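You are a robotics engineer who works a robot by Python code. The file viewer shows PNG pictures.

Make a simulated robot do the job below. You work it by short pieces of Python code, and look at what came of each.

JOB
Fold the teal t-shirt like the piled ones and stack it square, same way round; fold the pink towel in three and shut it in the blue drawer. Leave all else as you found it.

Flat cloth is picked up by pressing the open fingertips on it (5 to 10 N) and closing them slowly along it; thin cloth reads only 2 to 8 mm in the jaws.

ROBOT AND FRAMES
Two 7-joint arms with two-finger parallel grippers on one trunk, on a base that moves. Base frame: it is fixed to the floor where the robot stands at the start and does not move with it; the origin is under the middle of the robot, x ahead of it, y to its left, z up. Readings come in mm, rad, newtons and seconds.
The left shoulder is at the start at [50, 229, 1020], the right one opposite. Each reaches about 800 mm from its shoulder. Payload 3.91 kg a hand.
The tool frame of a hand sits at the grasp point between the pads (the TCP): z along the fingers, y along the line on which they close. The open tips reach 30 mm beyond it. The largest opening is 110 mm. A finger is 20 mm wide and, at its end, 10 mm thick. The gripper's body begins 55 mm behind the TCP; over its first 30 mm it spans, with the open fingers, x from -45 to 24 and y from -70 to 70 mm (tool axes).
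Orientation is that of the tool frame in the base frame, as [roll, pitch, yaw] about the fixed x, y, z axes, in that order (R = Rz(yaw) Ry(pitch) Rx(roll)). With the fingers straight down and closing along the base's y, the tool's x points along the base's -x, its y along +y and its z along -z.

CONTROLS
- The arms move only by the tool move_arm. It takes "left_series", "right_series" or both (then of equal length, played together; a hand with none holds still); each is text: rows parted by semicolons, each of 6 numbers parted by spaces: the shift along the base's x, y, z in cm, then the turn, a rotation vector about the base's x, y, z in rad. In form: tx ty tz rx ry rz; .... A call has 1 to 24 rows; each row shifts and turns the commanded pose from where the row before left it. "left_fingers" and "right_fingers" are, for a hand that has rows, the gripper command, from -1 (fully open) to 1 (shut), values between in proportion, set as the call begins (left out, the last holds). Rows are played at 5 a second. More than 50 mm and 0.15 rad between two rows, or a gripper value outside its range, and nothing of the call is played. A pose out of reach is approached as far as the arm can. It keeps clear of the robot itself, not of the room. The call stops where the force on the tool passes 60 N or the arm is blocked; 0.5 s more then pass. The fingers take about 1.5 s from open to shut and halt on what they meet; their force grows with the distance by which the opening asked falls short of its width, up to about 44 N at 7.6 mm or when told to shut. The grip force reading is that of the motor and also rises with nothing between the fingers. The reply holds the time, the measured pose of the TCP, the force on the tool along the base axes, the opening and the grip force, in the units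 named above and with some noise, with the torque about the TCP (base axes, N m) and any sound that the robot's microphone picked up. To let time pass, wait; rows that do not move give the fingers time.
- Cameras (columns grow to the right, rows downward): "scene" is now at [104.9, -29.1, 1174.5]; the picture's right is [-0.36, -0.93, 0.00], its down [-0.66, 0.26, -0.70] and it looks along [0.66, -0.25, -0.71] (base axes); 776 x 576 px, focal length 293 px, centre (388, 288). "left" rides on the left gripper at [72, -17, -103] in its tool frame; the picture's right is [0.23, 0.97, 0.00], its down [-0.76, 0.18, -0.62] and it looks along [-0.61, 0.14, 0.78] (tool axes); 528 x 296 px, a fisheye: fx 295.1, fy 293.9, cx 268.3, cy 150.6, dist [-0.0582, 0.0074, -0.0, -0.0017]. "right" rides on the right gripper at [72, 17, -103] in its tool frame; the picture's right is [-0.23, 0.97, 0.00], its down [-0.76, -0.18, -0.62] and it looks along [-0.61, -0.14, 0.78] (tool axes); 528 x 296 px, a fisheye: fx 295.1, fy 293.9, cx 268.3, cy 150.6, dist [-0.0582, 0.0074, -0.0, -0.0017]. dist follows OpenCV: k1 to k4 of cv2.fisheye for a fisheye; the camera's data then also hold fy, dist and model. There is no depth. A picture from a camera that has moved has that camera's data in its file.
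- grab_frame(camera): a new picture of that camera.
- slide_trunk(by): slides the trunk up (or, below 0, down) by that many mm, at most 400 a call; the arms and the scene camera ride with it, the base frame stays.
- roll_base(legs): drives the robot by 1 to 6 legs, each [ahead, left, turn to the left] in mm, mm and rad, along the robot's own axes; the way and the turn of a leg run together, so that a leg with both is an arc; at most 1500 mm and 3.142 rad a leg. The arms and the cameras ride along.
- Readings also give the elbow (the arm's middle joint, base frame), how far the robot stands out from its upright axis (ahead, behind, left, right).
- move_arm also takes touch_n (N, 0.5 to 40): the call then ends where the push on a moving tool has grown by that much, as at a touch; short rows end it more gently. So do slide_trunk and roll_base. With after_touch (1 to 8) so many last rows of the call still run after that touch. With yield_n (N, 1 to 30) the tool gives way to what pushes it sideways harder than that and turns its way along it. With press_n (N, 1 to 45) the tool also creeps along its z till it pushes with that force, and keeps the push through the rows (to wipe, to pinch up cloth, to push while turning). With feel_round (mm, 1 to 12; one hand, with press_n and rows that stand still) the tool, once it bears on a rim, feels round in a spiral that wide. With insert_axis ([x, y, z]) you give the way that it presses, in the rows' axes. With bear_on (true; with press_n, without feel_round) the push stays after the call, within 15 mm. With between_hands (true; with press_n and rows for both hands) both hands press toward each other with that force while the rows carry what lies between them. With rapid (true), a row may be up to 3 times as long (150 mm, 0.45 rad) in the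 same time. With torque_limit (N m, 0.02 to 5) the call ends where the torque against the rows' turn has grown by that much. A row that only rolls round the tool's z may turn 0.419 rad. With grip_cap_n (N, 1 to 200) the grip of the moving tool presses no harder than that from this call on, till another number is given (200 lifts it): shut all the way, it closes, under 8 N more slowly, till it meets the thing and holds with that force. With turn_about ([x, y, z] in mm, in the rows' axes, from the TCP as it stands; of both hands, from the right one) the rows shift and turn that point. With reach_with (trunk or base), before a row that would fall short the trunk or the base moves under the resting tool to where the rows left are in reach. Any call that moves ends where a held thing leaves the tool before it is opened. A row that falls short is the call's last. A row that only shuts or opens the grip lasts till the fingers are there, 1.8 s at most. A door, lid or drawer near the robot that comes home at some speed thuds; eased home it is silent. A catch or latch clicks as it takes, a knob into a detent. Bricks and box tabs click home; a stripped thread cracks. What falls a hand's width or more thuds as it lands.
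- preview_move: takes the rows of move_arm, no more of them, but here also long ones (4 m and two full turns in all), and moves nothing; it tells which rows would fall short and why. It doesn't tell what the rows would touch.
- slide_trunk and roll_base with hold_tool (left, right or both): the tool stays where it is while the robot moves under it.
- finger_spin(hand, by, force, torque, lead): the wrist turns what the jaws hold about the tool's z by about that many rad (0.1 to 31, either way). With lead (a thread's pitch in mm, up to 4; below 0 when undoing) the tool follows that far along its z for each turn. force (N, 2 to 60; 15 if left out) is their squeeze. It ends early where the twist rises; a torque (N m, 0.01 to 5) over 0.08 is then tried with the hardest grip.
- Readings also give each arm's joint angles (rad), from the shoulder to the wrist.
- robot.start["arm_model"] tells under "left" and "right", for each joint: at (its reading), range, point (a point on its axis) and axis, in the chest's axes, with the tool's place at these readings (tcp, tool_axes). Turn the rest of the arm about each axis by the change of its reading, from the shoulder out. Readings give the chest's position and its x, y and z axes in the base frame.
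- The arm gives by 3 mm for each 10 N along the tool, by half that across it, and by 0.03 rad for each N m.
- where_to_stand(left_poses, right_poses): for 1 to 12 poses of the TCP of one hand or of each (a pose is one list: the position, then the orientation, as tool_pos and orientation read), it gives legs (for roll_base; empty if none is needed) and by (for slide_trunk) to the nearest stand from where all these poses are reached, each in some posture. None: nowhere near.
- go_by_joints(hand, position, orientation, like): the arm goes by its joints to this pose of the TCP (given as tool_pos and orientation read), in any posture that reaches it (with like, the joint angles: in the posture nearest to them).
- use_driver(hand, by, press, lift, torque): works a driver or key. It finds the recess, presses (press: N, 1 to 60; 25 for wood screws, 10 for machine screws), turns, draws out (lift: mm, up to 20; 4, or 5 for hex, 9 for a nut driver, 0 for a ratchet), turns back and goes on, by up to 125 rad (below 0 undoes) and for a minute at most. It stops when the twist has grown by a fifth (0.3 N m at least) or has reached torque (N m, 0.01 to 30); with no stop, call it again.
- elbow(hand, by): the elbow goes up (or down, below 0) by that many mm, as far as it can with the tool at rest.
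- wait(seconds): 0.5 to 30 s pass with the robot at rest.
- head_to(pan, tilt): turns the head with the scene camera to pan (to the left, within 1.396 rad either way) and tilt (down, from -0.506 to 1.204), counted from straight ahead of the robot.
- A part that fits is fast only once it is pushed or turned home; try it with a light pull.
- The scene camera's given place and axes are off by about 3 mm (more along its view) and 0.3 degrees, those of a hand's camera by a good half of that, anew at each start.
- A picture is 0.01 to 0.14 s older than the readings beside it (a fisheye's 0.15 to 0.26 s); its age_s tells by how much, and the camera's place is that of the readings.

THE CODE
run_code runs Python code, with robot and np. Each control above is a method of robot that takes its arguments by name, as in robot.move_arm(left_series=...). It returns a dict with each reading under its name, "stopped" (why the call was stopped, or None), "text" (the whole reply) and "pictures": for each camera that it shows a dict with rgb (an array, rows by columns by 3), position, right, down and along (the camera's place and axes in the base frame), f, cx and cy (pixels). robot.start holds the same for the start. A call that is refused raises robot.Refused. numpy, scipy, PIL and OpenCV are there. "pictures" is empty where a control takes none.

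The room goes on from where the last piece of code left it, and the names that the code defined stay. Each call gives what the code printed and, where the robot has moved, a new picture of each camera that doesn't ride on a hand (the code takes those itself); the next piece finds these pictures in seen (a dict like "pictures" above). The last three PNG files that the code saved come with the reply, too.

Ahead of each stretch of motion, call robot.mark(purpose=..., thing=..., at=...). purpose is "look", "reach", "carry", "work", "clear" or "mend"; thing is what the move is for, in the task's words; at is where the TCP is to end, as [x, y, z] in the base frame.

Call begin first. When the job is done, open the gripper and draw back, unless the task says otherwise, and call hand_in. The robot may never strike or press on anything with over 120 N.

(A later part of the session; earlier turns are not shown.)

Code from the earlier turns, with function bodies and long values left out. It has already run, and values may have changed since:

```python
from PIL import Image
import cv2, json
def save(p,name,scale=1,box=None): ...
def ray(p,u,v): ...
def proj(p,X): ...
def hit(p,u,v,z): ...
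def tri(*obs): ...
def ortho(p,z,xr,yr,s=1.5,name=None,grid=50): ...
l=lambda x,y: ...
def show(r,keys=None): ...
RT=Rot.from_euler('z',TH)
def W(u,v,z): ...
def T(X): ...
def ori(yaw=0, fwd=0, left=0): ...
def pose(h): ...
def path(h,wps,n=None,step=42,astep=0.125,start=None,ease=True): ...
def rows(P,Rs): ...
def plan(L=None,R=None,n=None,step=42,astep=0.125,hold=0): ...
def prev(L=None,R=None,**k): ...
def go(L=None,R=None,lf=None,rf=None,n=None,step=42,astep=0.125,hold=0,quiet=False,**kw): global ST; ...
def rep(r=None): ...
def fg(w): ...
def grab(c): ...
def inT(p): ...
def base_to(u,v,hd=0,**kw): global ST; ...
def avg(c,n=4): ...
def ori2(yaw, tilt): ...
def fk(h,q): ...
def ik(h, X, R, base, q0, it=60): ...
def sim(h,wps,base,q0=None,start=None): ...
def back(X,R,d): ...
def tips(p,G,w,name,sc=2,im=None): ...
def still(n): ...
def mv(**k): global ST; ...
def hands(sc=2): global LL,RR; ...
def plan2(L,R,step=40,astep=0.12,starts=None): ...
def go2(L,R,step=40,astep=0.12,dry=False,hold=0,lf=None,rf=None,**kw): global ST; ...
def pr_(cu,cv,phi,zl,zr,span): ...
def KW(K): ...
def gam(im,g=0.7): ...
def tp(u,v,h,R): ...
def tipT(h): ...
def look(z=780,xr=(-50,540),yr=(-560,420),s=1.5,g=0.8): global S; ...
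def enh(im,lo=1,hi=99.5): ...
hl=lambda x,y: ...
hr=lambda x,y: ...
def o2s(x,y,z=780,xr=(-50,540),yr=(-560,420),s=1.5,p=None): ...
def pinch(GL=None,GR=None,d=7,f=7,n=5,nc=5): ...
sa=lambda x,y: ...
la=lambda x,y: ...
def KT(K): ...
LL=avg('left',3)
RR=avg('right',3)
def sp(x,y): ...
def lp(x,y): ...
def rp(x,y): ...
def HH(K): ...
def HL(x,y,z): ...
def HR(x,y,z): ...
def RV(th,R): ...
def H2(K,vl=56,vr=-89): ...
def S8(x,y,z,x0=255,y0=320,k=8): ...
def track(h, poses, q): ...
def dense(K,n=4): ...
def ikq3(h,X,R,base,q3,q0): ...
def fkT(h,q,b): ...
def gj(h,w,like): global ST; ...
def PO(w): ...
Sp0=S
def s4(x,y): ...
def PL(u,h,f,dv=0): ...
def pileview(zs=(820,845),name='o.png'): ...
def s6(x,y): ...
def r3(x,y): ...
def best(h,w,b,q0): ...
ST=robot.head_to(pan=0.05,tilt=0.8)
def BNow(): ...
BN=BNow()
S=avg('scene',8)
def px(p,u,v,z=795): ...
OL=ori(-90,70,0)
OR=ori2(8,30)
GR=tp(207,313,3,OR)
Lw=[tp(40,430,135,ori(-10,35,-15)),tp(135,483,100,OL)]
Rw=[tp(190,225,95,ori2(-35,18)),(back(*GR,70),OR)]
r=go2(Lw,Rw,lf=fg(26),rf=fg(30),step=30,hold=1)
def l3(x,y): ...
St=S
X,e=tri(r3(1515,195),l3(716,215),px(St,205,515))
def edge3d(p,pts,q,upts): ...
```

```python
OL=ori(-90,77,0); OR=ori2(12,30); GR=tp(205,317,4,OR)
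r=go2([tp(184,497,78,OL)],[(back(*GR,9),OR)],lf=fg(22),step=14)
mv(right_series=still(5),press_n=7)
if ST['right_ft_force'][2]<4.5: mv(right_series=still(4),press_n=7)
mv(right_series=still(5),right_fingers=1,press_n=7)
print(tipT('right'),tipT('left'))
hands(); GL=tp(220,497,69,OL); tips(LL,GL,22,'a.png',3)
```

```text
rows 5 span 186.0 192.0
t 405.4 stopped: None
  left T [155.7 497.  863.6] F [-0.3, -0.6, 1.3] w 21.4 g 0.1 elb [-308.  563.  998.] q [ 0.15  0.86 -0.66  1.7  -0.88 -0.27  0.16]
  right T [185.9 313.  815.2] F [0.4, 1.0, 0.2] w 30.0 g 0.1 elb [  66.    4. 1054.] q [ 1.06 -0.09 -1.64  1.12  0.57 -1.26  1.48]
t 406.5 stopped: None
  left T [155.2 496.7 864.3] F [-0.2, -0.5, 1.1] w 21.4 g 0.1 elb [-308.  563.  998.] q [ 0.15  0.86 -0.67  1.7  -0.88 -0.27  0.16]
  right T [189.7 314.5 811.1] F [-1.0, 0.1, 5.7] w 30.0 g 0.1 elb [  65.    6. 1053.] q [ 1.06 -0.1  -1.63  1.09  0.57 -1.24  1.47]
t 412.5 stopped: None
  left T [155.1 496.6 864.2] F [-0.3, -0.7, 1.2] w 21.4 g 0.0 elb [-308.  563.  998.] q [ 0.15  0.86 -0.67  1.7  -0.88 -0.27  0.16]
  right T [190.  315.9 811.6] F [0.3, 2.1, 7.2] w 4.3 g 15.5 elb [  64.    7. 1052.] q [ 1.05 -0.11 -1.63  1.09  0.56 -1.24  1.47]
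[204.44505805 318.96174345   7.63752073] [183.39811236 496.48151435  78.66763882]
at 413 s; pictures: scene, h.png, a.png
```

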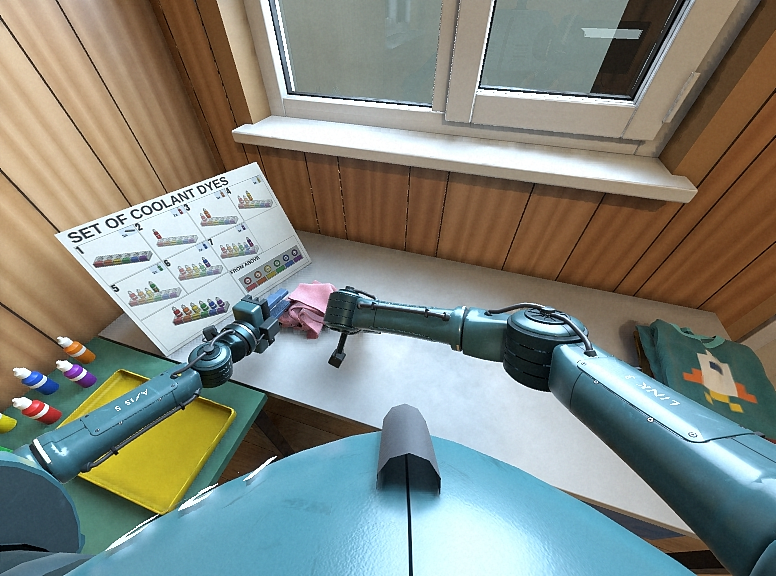

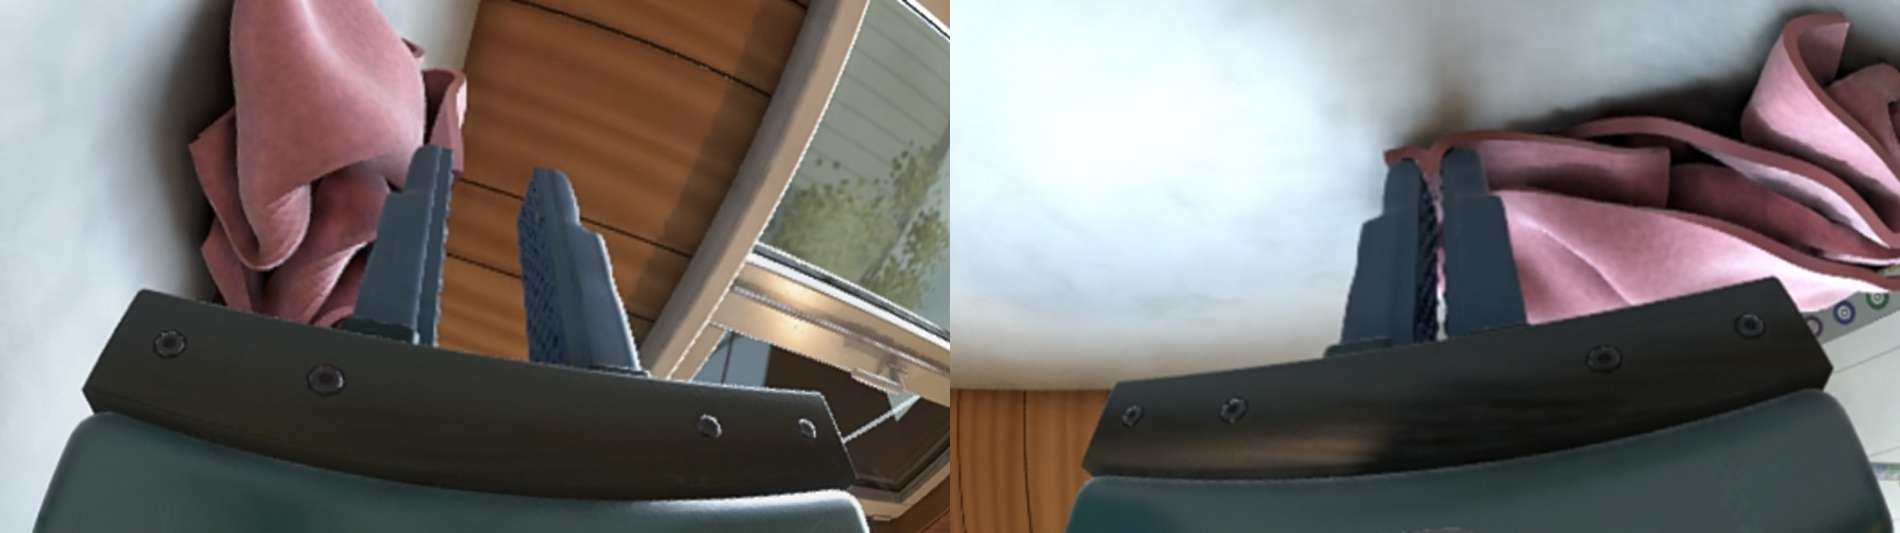

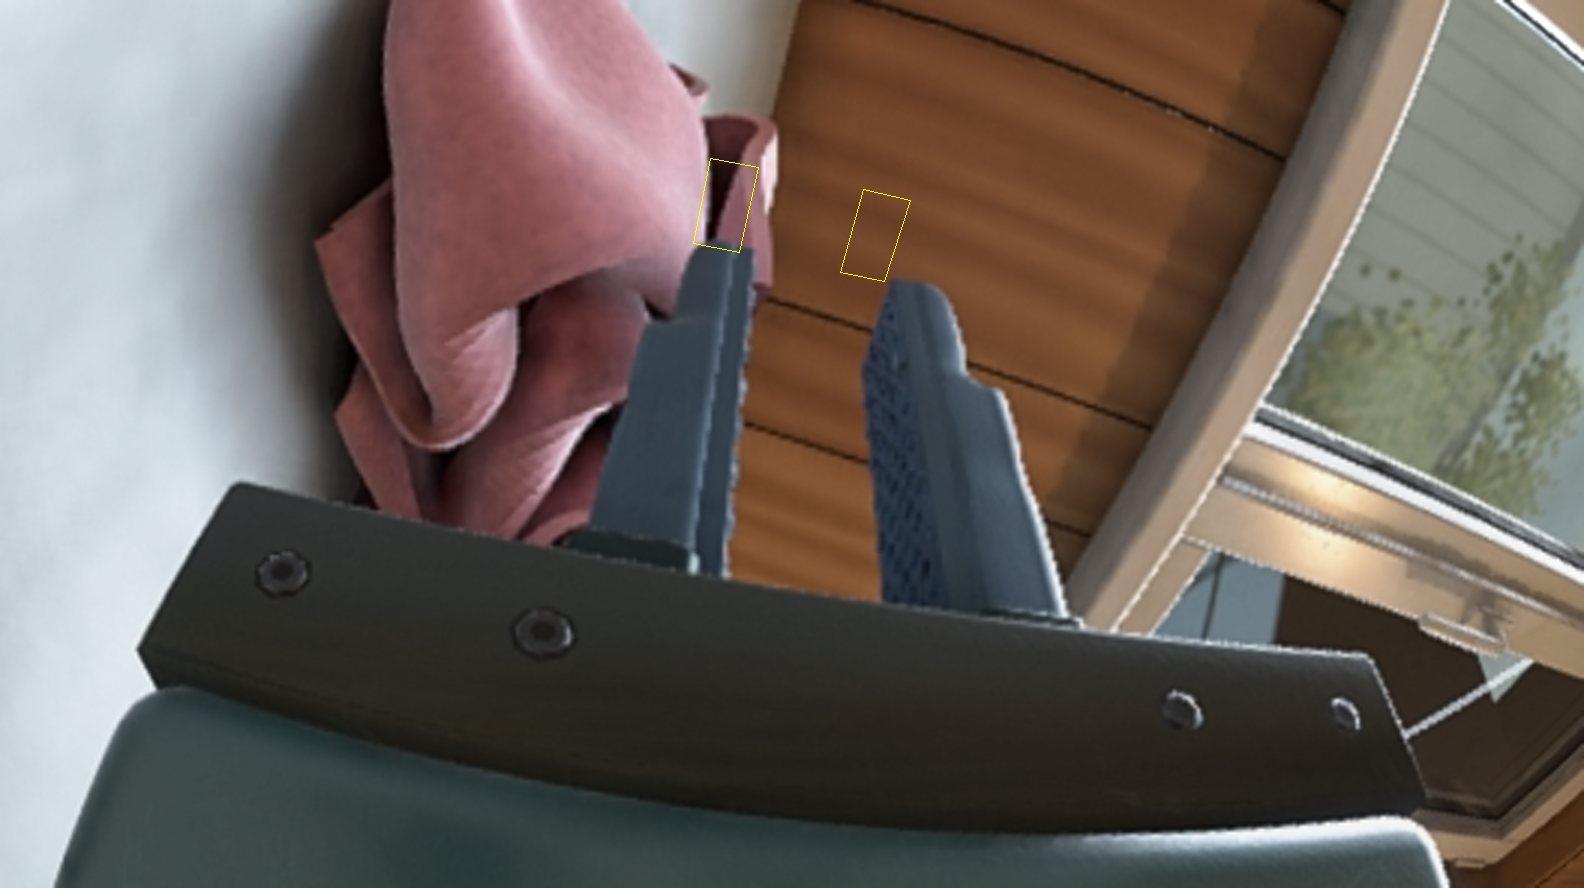

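```python
S=avg('scene',8); LL=avg('left',6)
a=cv2.resize(LL['rgb'][20:130,200:320],None,fx=8,fy=8,interpolation=cv2.INTER_CUBIC)
for dv in (0,-10,-20):
    for z in (845,):
        p=(proj(LL,np.array([W(200,511+dv,z)]))[0]+.5-[200,20])*8; cv2.circle(a,tuple(p.astype(int)),5,(0,255,0),1)
b=cv2.resize(gam(S['rgb'],1.1)[270:340,255:335],None,fx=12,fy=12,interpolation=cv2.INTER_CUBIC); b=cv2.resize(b,(1005,880))
Image.fromarray(np.hstack([a,b])).save('a.png')
for nm,(x,y) in {'C3 now':(1848,22)}.items(): print(nm,HR(x,y,783))
```

```text
C3 now [132. 428. 783.]
at 413 s; pictures: a.png
```

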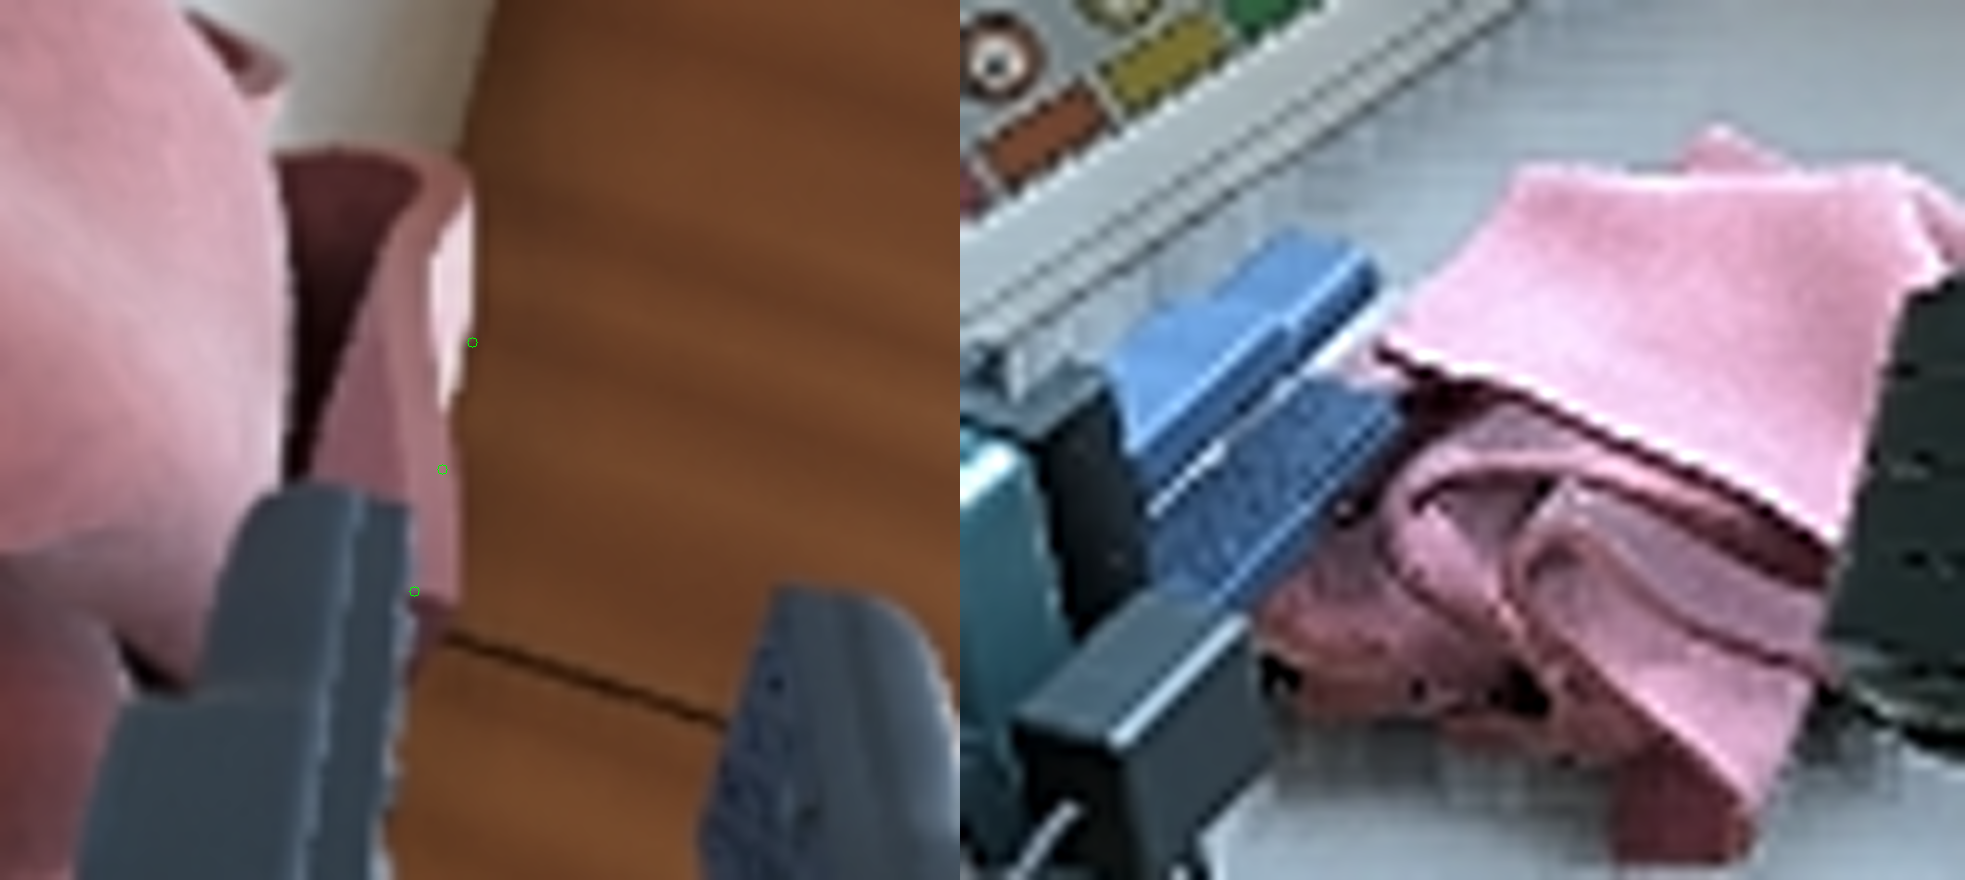

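```python
def sz(x,y): return (S,255+(x-960+.5)/12.5625-.5,270+(y+.5)/12.571-.5)
def lz(x,y): return (LL,200+(x+.5)/8-.5,20+(y+.5)/8-.5)
X,e=tri(sz(1378,348),lz(440,608)); print('C2',T(X).round(1),e)
X,e=tri(sz(1520,172),lz(450,170)); print('bend',T(X).round(1),e)
X,e=tri(sz(1330,375),lz(358,487)); print('lower tip left inner',T(X).round(1),e)
P,R_=pose('left')
for y in (10.7,-10.7):
    for x in (10,-10):
        Q=P+R_.apply([x,y,30]); print(T(Q).round(1),((proj(S,np.array([Q]))[0]+.5-[255,270])*12.56+[960,0]).round(),((proj(LL,np.array([Q]))[0]+.5-[200,20])*8).round())
```

```text
C2 [191.2 494.8 848.4] [0.2, 0.2]
bend [255.7 505.5 829.8] [0.4, 0.4]
lower tip left inner [186.8 504.1 842.2] [0.0, 0.0]
[186.8 506.5 867.9] [1283.  279.] [749. 573.]
[186.7 486.5 867.9] [1379.  303.] [669. 828.]
[182.  506.5 847. ] [1298.  373.] [416. 504.]
[181.9 486.5 847. ] [1393.  398.] [356. 768.]
at 413 s; pictures: none, as the robot has not moved
```

```python
r=go([tp(183,485,73,OL),tp(196,485,70.5,OL),tp(212,485,67,OL)],None,step=7,hold=1)
hands(); Image.open('h.png').save('h1.png')
mv(left_series=still(5),left_fingers=1)
hands(); S=avg('scene',4)
Image.fromarray(cv2.resize(gam(S['rgb'],1.1)[270:340,255:335],None,fx=10,fy=10,interpolation=cv2.INTER_CUBIC)).save('s.png')
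```

```text
t 414.3 stopped: None
  left T [184.2 485.3 852.8] F [-0.6, -0.7, 1.1] w 21.4 g 0.0 elb [-281.  549.  983.] q [ 0.24  0.77 -0.72  1.59 -0.87 -0.26  0.12]
  right T [190.  315.9 811.6] F [0.2, 2.0, 7.6] w 4.3 g 15.6 elb [  64.    7. 1052.] q [ 1.05 -0.11 -1.63  1.09  0.56 -1.24  1.47]
t 416.5 stopped: None
  left T [184.1 485.7 852.6] F [-0.3, -0.6, 1.1] w 2.3 g 43.8 elb [-281.  548.  983.] q [ 0.24  0.77 -0.72  1.6  -0.87 -0.27  0.12]
  right T [190.  315.9 811.6] F [0.0, 1.9, 7.7] w 4.3 g 15.0 elb [  64.    7. 1052.] q [ 1.05 -0.11 -1.63  1.09  0.56 -1.24  1.47]
at 417 s; pictures: scene, h1.png, h.png, s.png
```

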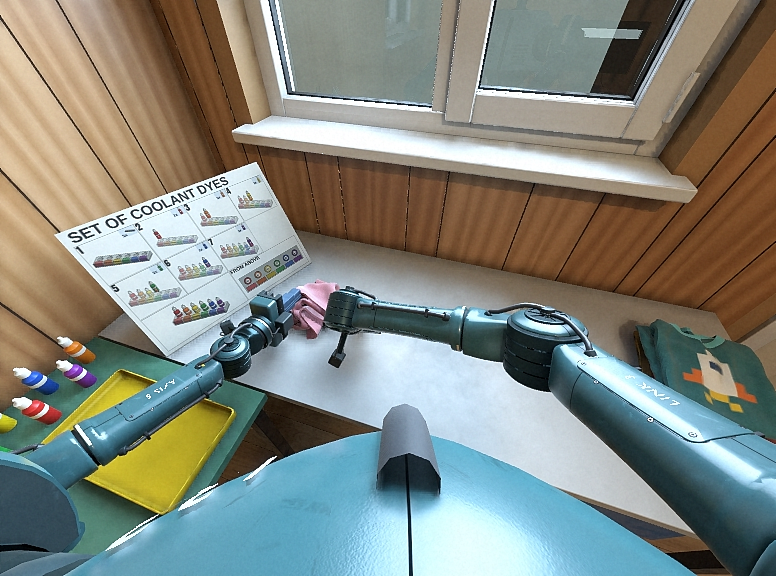

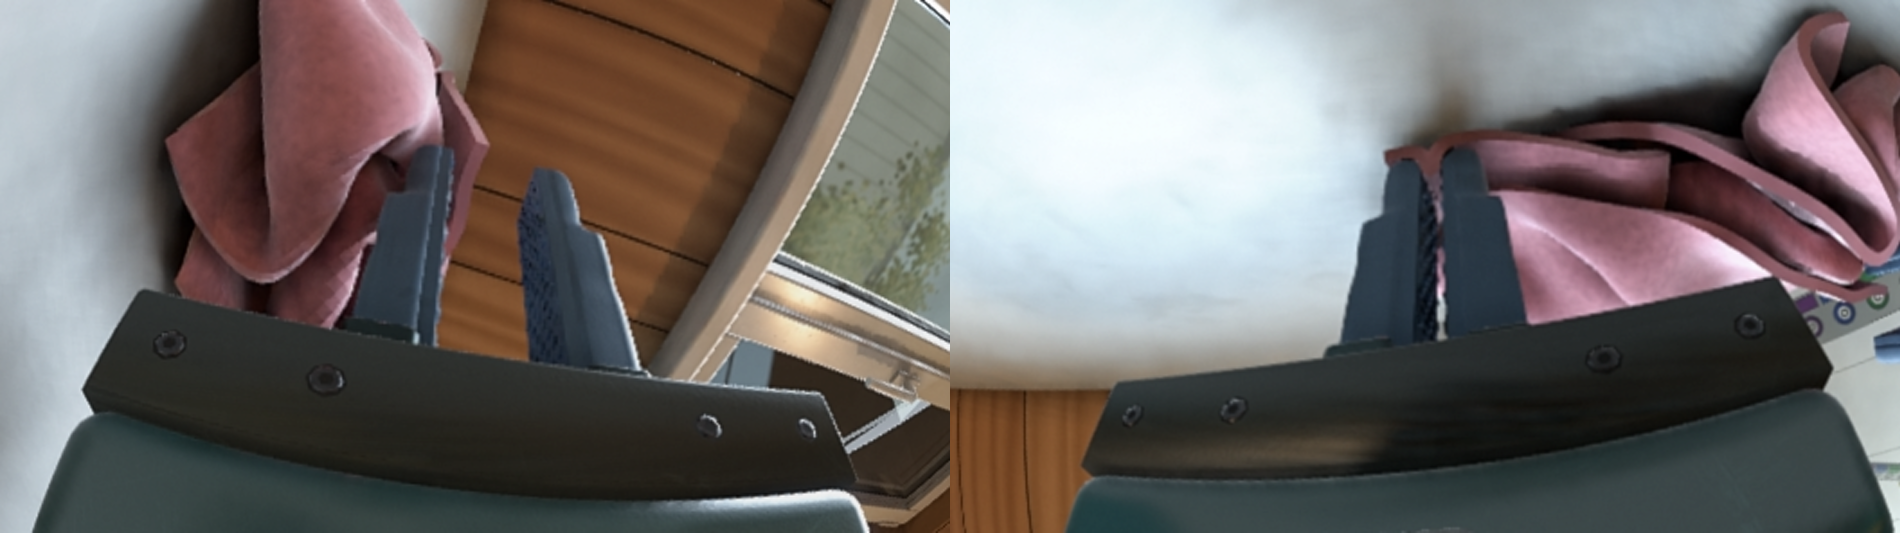

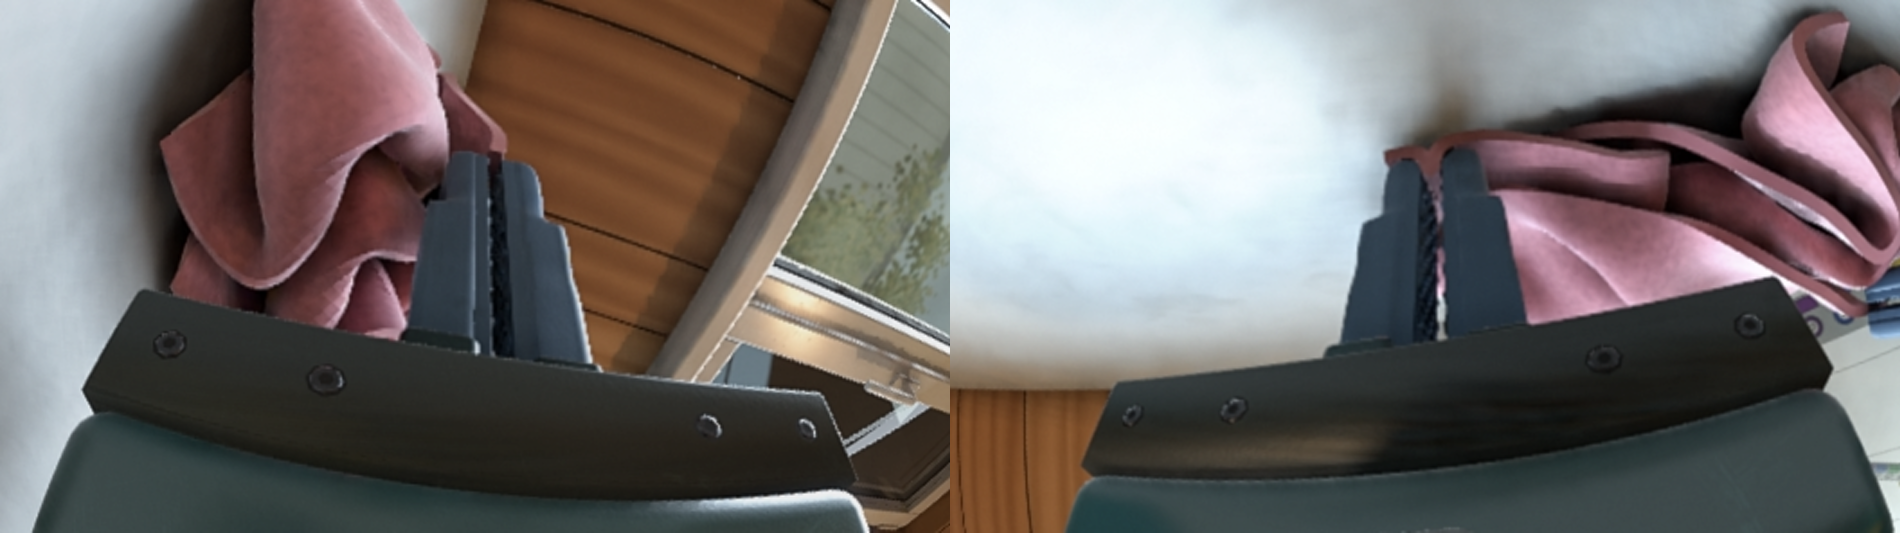

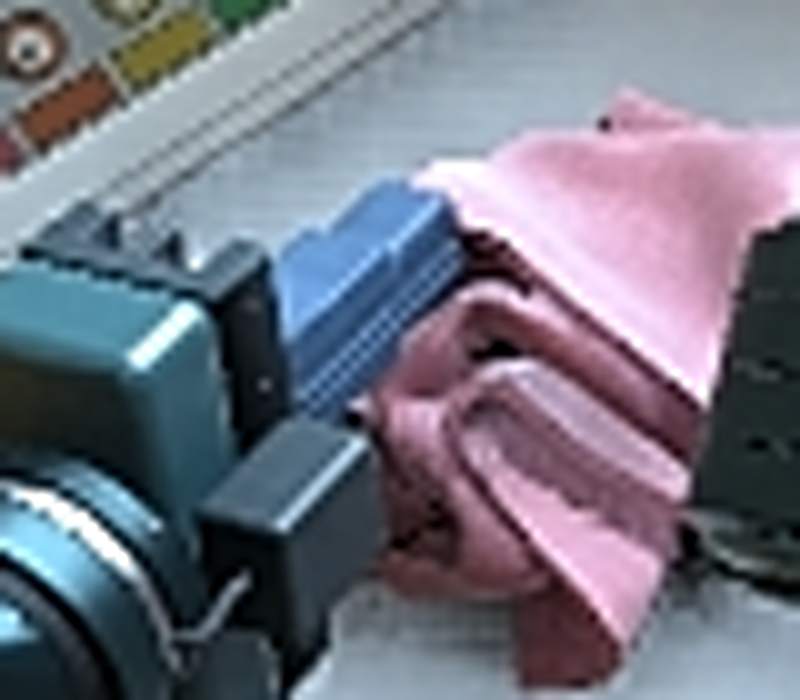

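```python
robot.mark(purpose='work',thing='pink towel',at=list(W(170,150,1020)))
Lw=[tp(208,475,115,ori(-90,68,0)),tp(190,430,170,ori(-90,55,0)),tp(175,375,220,ori(-90,45,0))]
Rw=[tp(200,300,60,ori(25,30,5)),tp(190,225,150,ori(60,35,5)),tp(175,150,215,ori(90,40,0))]
r=go2(Lw,Rw,step=18,astep=0.1,hold=1)
if r:
    hands(); S=avg('scene',4)
    Image.fromarray(cv2.resize(gam(S['rgb'],1.0)[160:400,240:500],None,fx=4,fy=4,interpolation=cv2.INTER_CUBIC)).save('s.png')
```

```text
rows 17 span 175.0 225.0
t 419.8 stopped: stopped in row 15 (left hand): the held thing left the tool; the commanded pose is now the measured one
  left T [ 158.6  392.9 1003.4] F [-0.2, -0.7, 1.0] w 0.0 g 33.9 elb [-190.  610. 1117.] q [ 1.07  0.96 -1.25  2.14  0.6  -1.12 -0.56]
  right T [162.2 169.3 994.8] F [0.5, 1.4, -0.7] w 4.0 g 15.1 elb [ 131. -114. 1202.] q [ 1.57  0.33 -1.78  2.    0.86 -1.64  0.56]
at 421 s; pictures: scene, h.png, s.png
```

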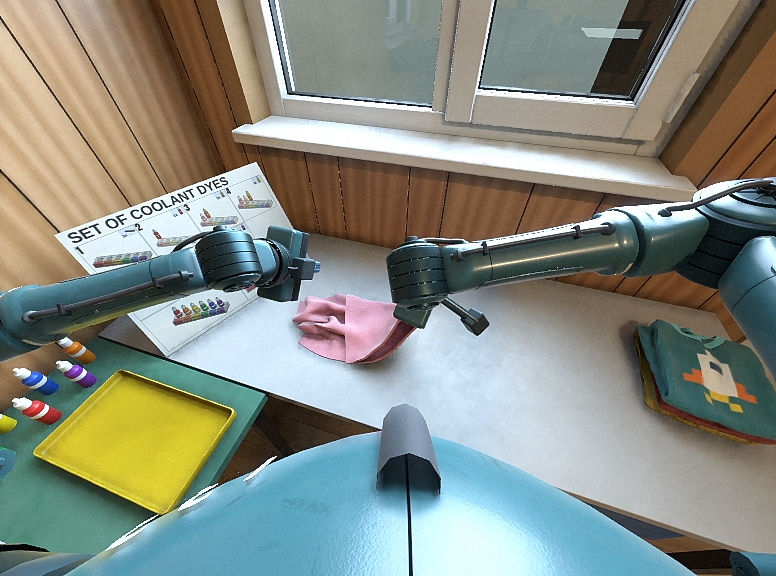

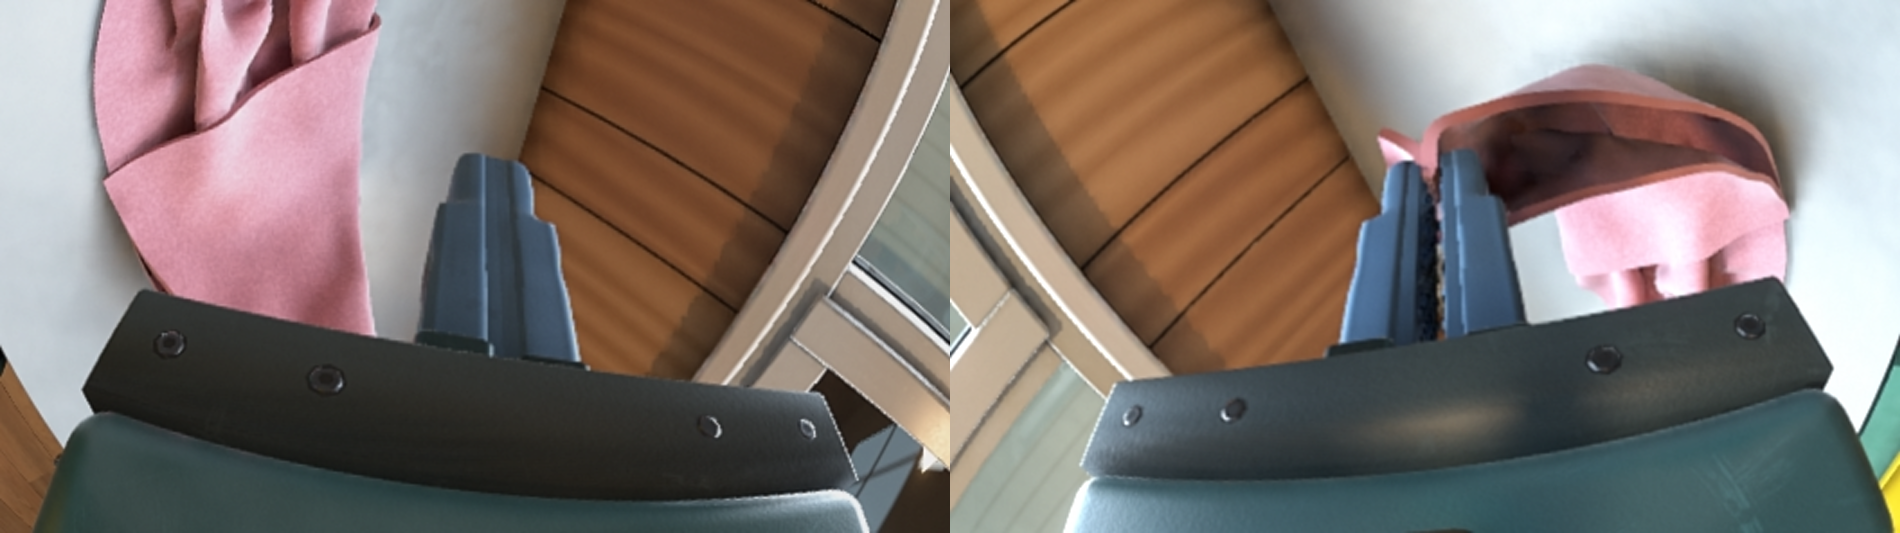

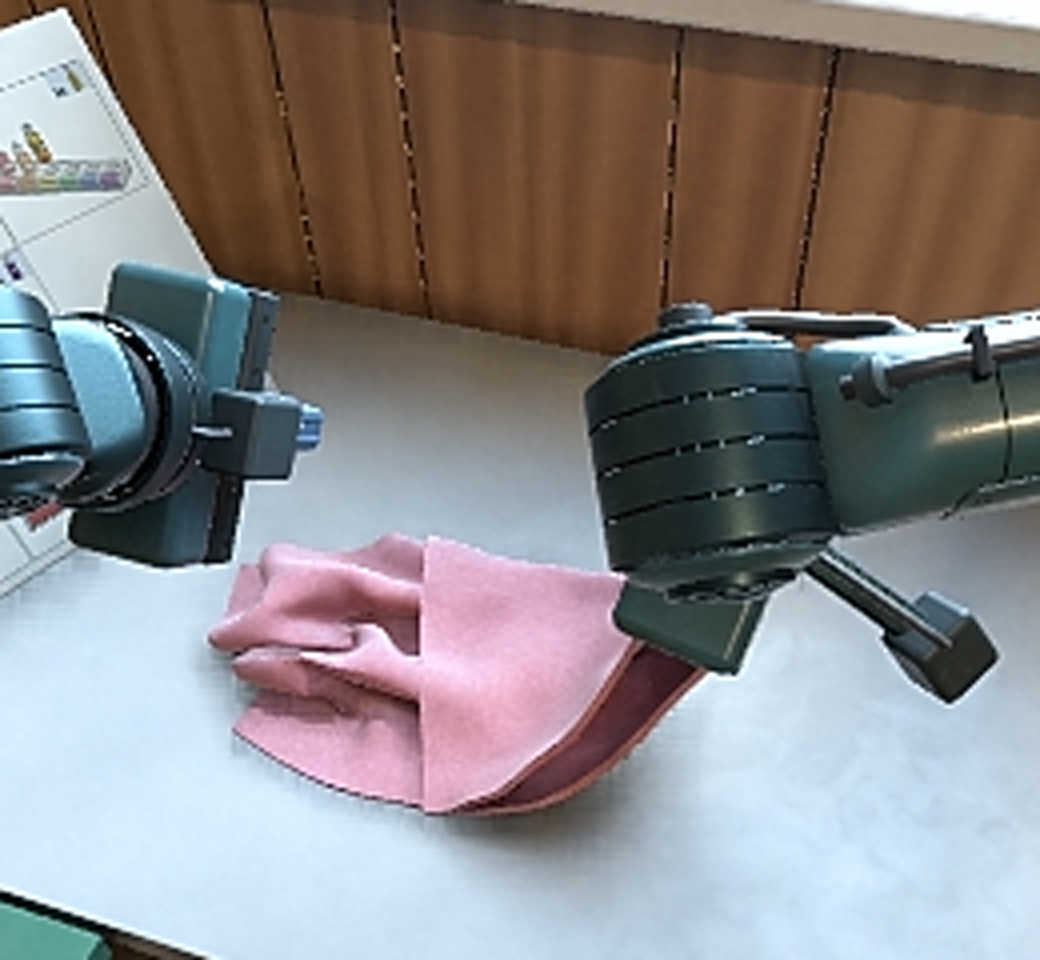

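```python
robot.mark(purpose='mend',thing='pink towel',at=list(W(160,165,1130)))
r=go2([tp(150,420,190,ori(-90,55,-15))],[tp(185,160,335,ori(90,48,0))],step=18,hold=2,lf=fg(50))
if r:
    hands(); S=avg('scene',6)
    Image.fromarray(cv2.resize(gam(S['rgb'],1.0)[160:400,240:500],None,fx=4,fy=4,interpolation=cv2.INTER_CUBIC)).save('s.png')
```

```text
rows 10 span 224.0 307.0
t 422.9 stopped: None
  left T [126.5 426.8 985.2] F [-0.1, -0.4, 1.0] w 50.2 g 0.0 elb [-274.  634. 1134.] q [ 0.89  1.23 -1.22  2.16  0.6  -0.58 -0.54]
  right T [ 163.7  159.4 1133.7] F [0.4, 1.7, -1.3] w 4.0 g 14.6 elb [ 118. -123. 1293.] q [ 1.88  0.35 -1.66  2.08  1.06 -1.77  0.36]
at 424 s; pictures: scene, h.png, s.png
```

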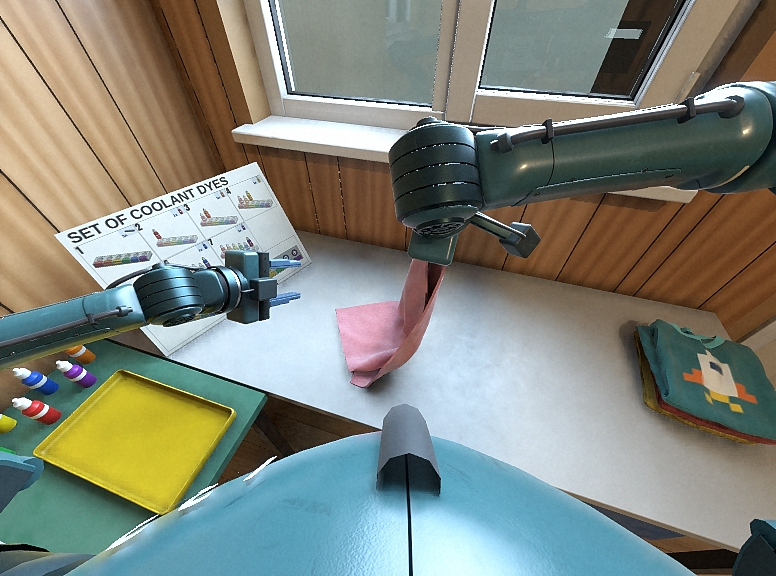

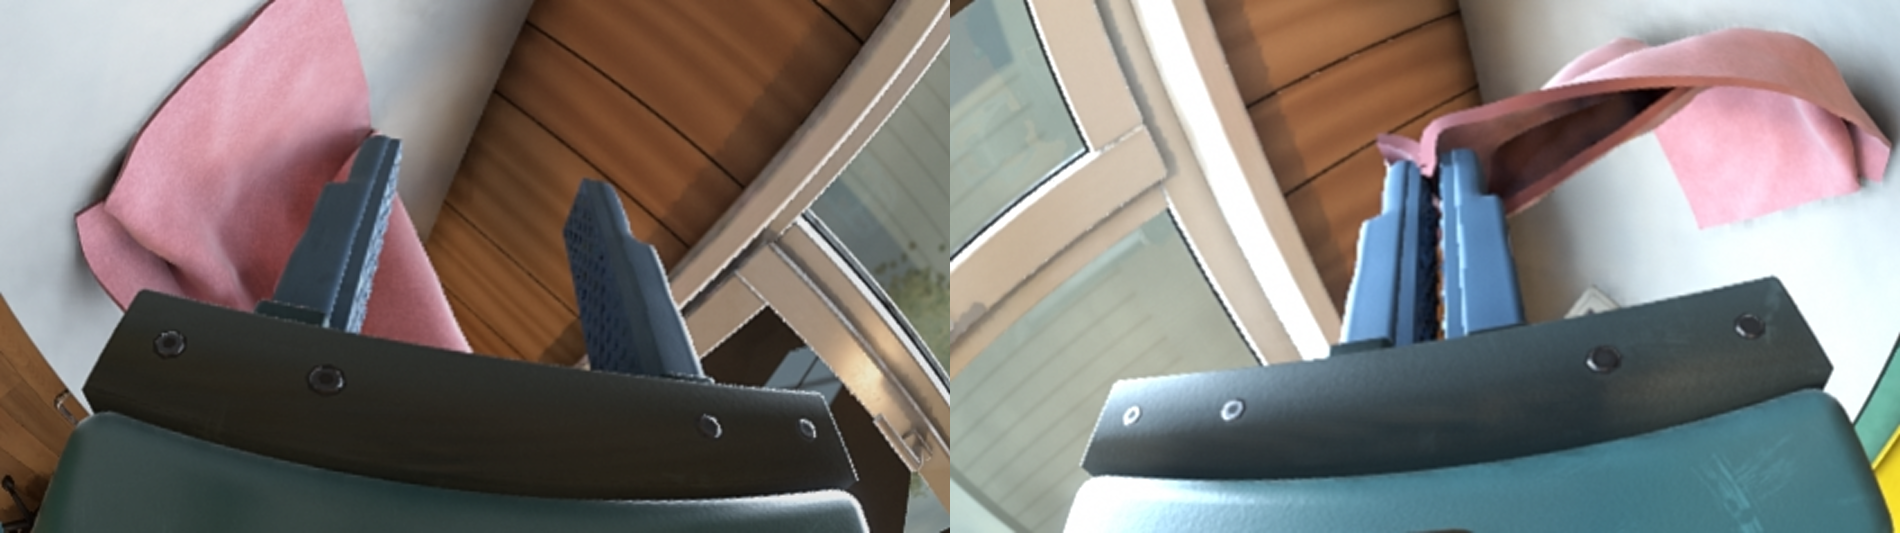

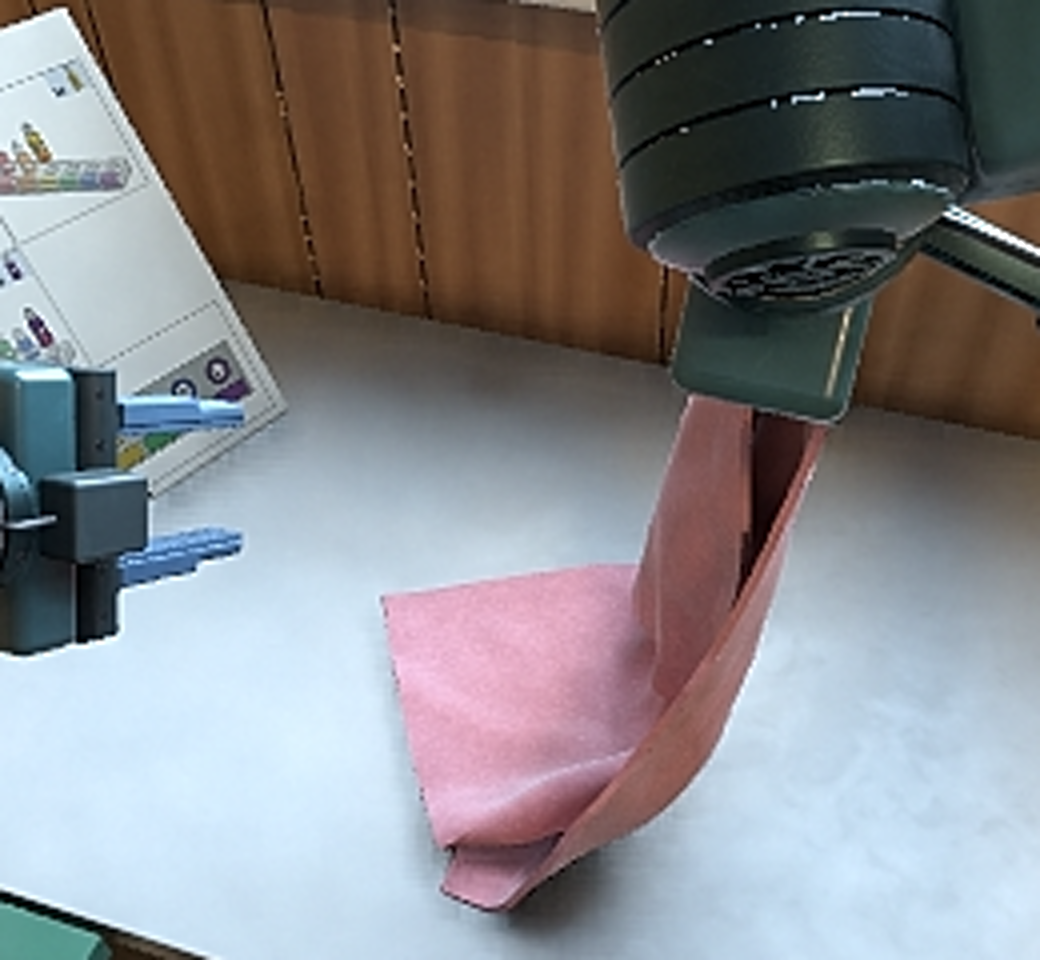

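```python
def sc(x,y): return (S,240+(x+.5)/4-.5,160+(y+.5)/4-.5)
for n,obs in {'C3':[sc(384,596),(RR,*hr(1700,229))],'pleat':[sc(440,847),(RR,*hr(1858,188)),(LL,*hl(108,203))],'p1':[sc(442,890),(RR,*hr(1884,178)),(LL,*hl(77,215))],'p2':[sc(507,910),(RR,*hr(1892,148))],'far':[sc(635,566),(LL,*hl(371,128))]}.items():
    X,e=tri(*obs); print(n,T(X).round(),e,T(hit(*obs[0],783)).round())
a=cv2.resize(gam(S['rgb'],0.9)[350:400,335:405],None,fx=12,fy=12,interpolation=cv2.INTER_CUBIC)
b=cv2.resize(LL['rgb'][90:190,20:140],None,fx=6,fy=6,interpolation=cv2.INTER_CUBIC)
Image.fromarray(np.hstack([a,b])).save('a.png')
```

```text
C3 [236. 399. 786.] [3.5, 3.5] [241. 404. 783.]
pleat [ 85. 297. 791.] [2.2, 3.4, 2.4] [ 89. 301. 783.]
p1 [ 66. 288. 779.] [4.8, 6.5, 2.4] [ 67. 291. 783.]
p2 [ 60. 250. 796.] [2.0, 2.0] [ 67. 255. 783.]
far [304. 255. 798.] [1.9, 1.9] [314. 257. 783.]
at 424 s; pictures: a.png
```

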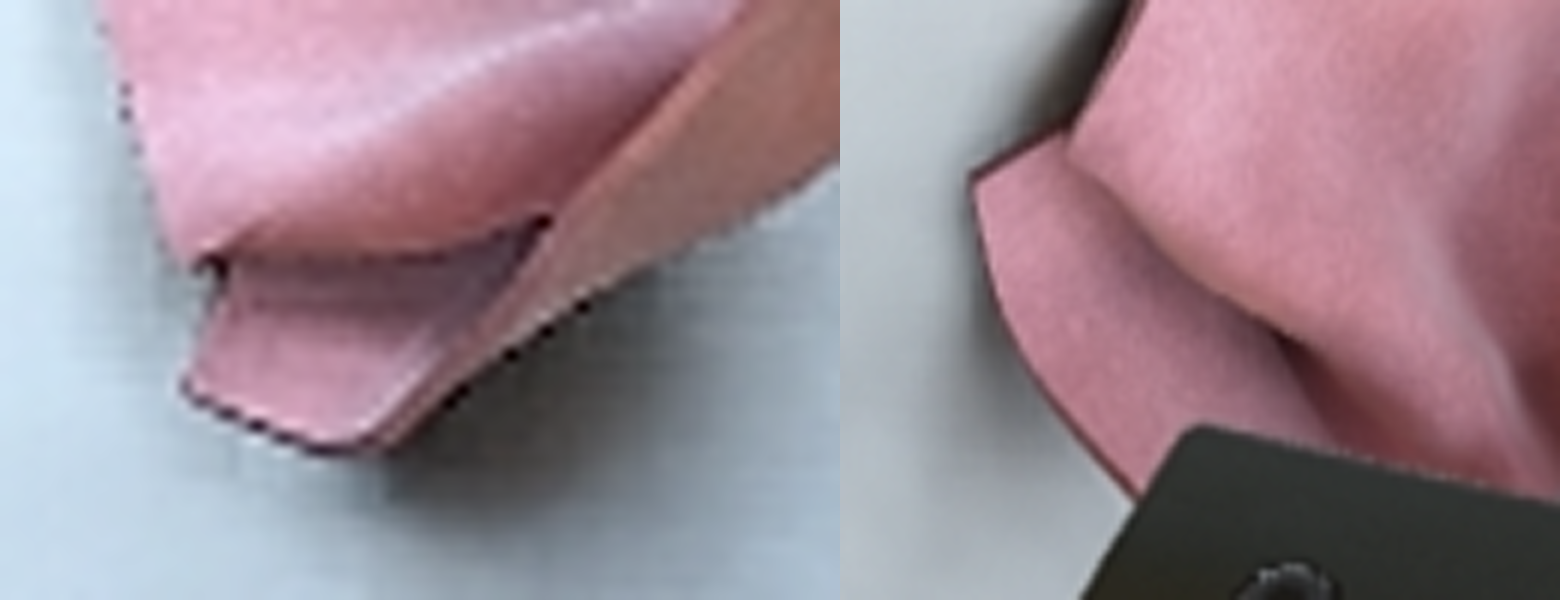

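```python
OL=ori2(-150,-15); GL=tp(240,374,3,OL)
Lw=[tp(185,400,150,ori(-115,38,0)),tp(215,385,100,ori2(-140,-22)),(back(*GL,60),OL)]
Rw=[tp(205,90,270,ori(75,40,0)),tp(232,-5,140,ori(45,30,5)),tp(250,-78,28,ori2(20,25))]
sim('left',Lw+[GL],BN); sim('right',Rw,BN)
r=go2(Lw,Rw,step=24,hold=1,lf=fg(32))
if r:
    hands(); tips(LL,GL,32,'a.png',3); look(785,(-30,540),(-200,600))
```

```text
left [167. 400. 952.] err (0, 0) q [ 1.15  0.9  -1.41  1.99  0.74 -1.09 -1.04] elb [-169.  605. 1123.] wr [  50.  400. 1102.]
left [207. 378. 906.] err (0, 0) q [ 1.31  0.51 -1.6   1.55  0.96 -1.4  -1.58] elb [ -67.  532. 1133.] wr [ 152.  332. 1082.]
left [220. 362. 868.] err (0, 0) q [ 1.27  0.44 -1.6   1.38  1.07 -1.29 -1.85] elb [ -58.  513. 1117.] wr [ 177.  338. 1052.]
left [233. 370. 810.] err (0, 0) q [ 1.18  0.37 -1.62  1.17  1.04 -1.16 -1.92] elb [ -53.  492. 1091.] wr [191. 346. 994.]
right [ 186.   90. 1071.] err (0, 0) q [ 1.73  0.63 -1.7   2.19  0.98 -1.64  0.5 ] elb [ 113. -205. 1245.] wr [  64.   90. 1217.]
right [218.  -7. 944.] err (0, 0) q [ 1.43  1.01 -1.75  2.14  0.81 -1.23  0.78] elb [  57. -309. 1175.] wr [ 123.  -23. 1108.]
right [238. -82. 833.] err (0, 0) q [ 1.19  1.12 -1.77  1.86  0.83 -0.82  0.97] elb [  24. -337. 1144.] wr [ 163. -110. 1005.]
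rows 19 span 308.0 446.0
t 428.6 stopped: None
  left T [220.2 361.9 868.5] F [-0.2, -0.2, 0.8] w 32.3 g 0.1 elb [ -59.  511. 1116.] q [ 1.26  0.44 -1.58  1.36  1.06 -1.29 -1.86]
  right T [237.6 -80.9 833.4] F [0.4, 0.9, -0.3] w 4.0 g 14.2 elb [  23. -338. 1142.] q [ 1.16  1.12 -1.74  1.86  0.81 -0.83  0.97]
at 429 s; pictures: scene, h.png, a.png, o.png
```

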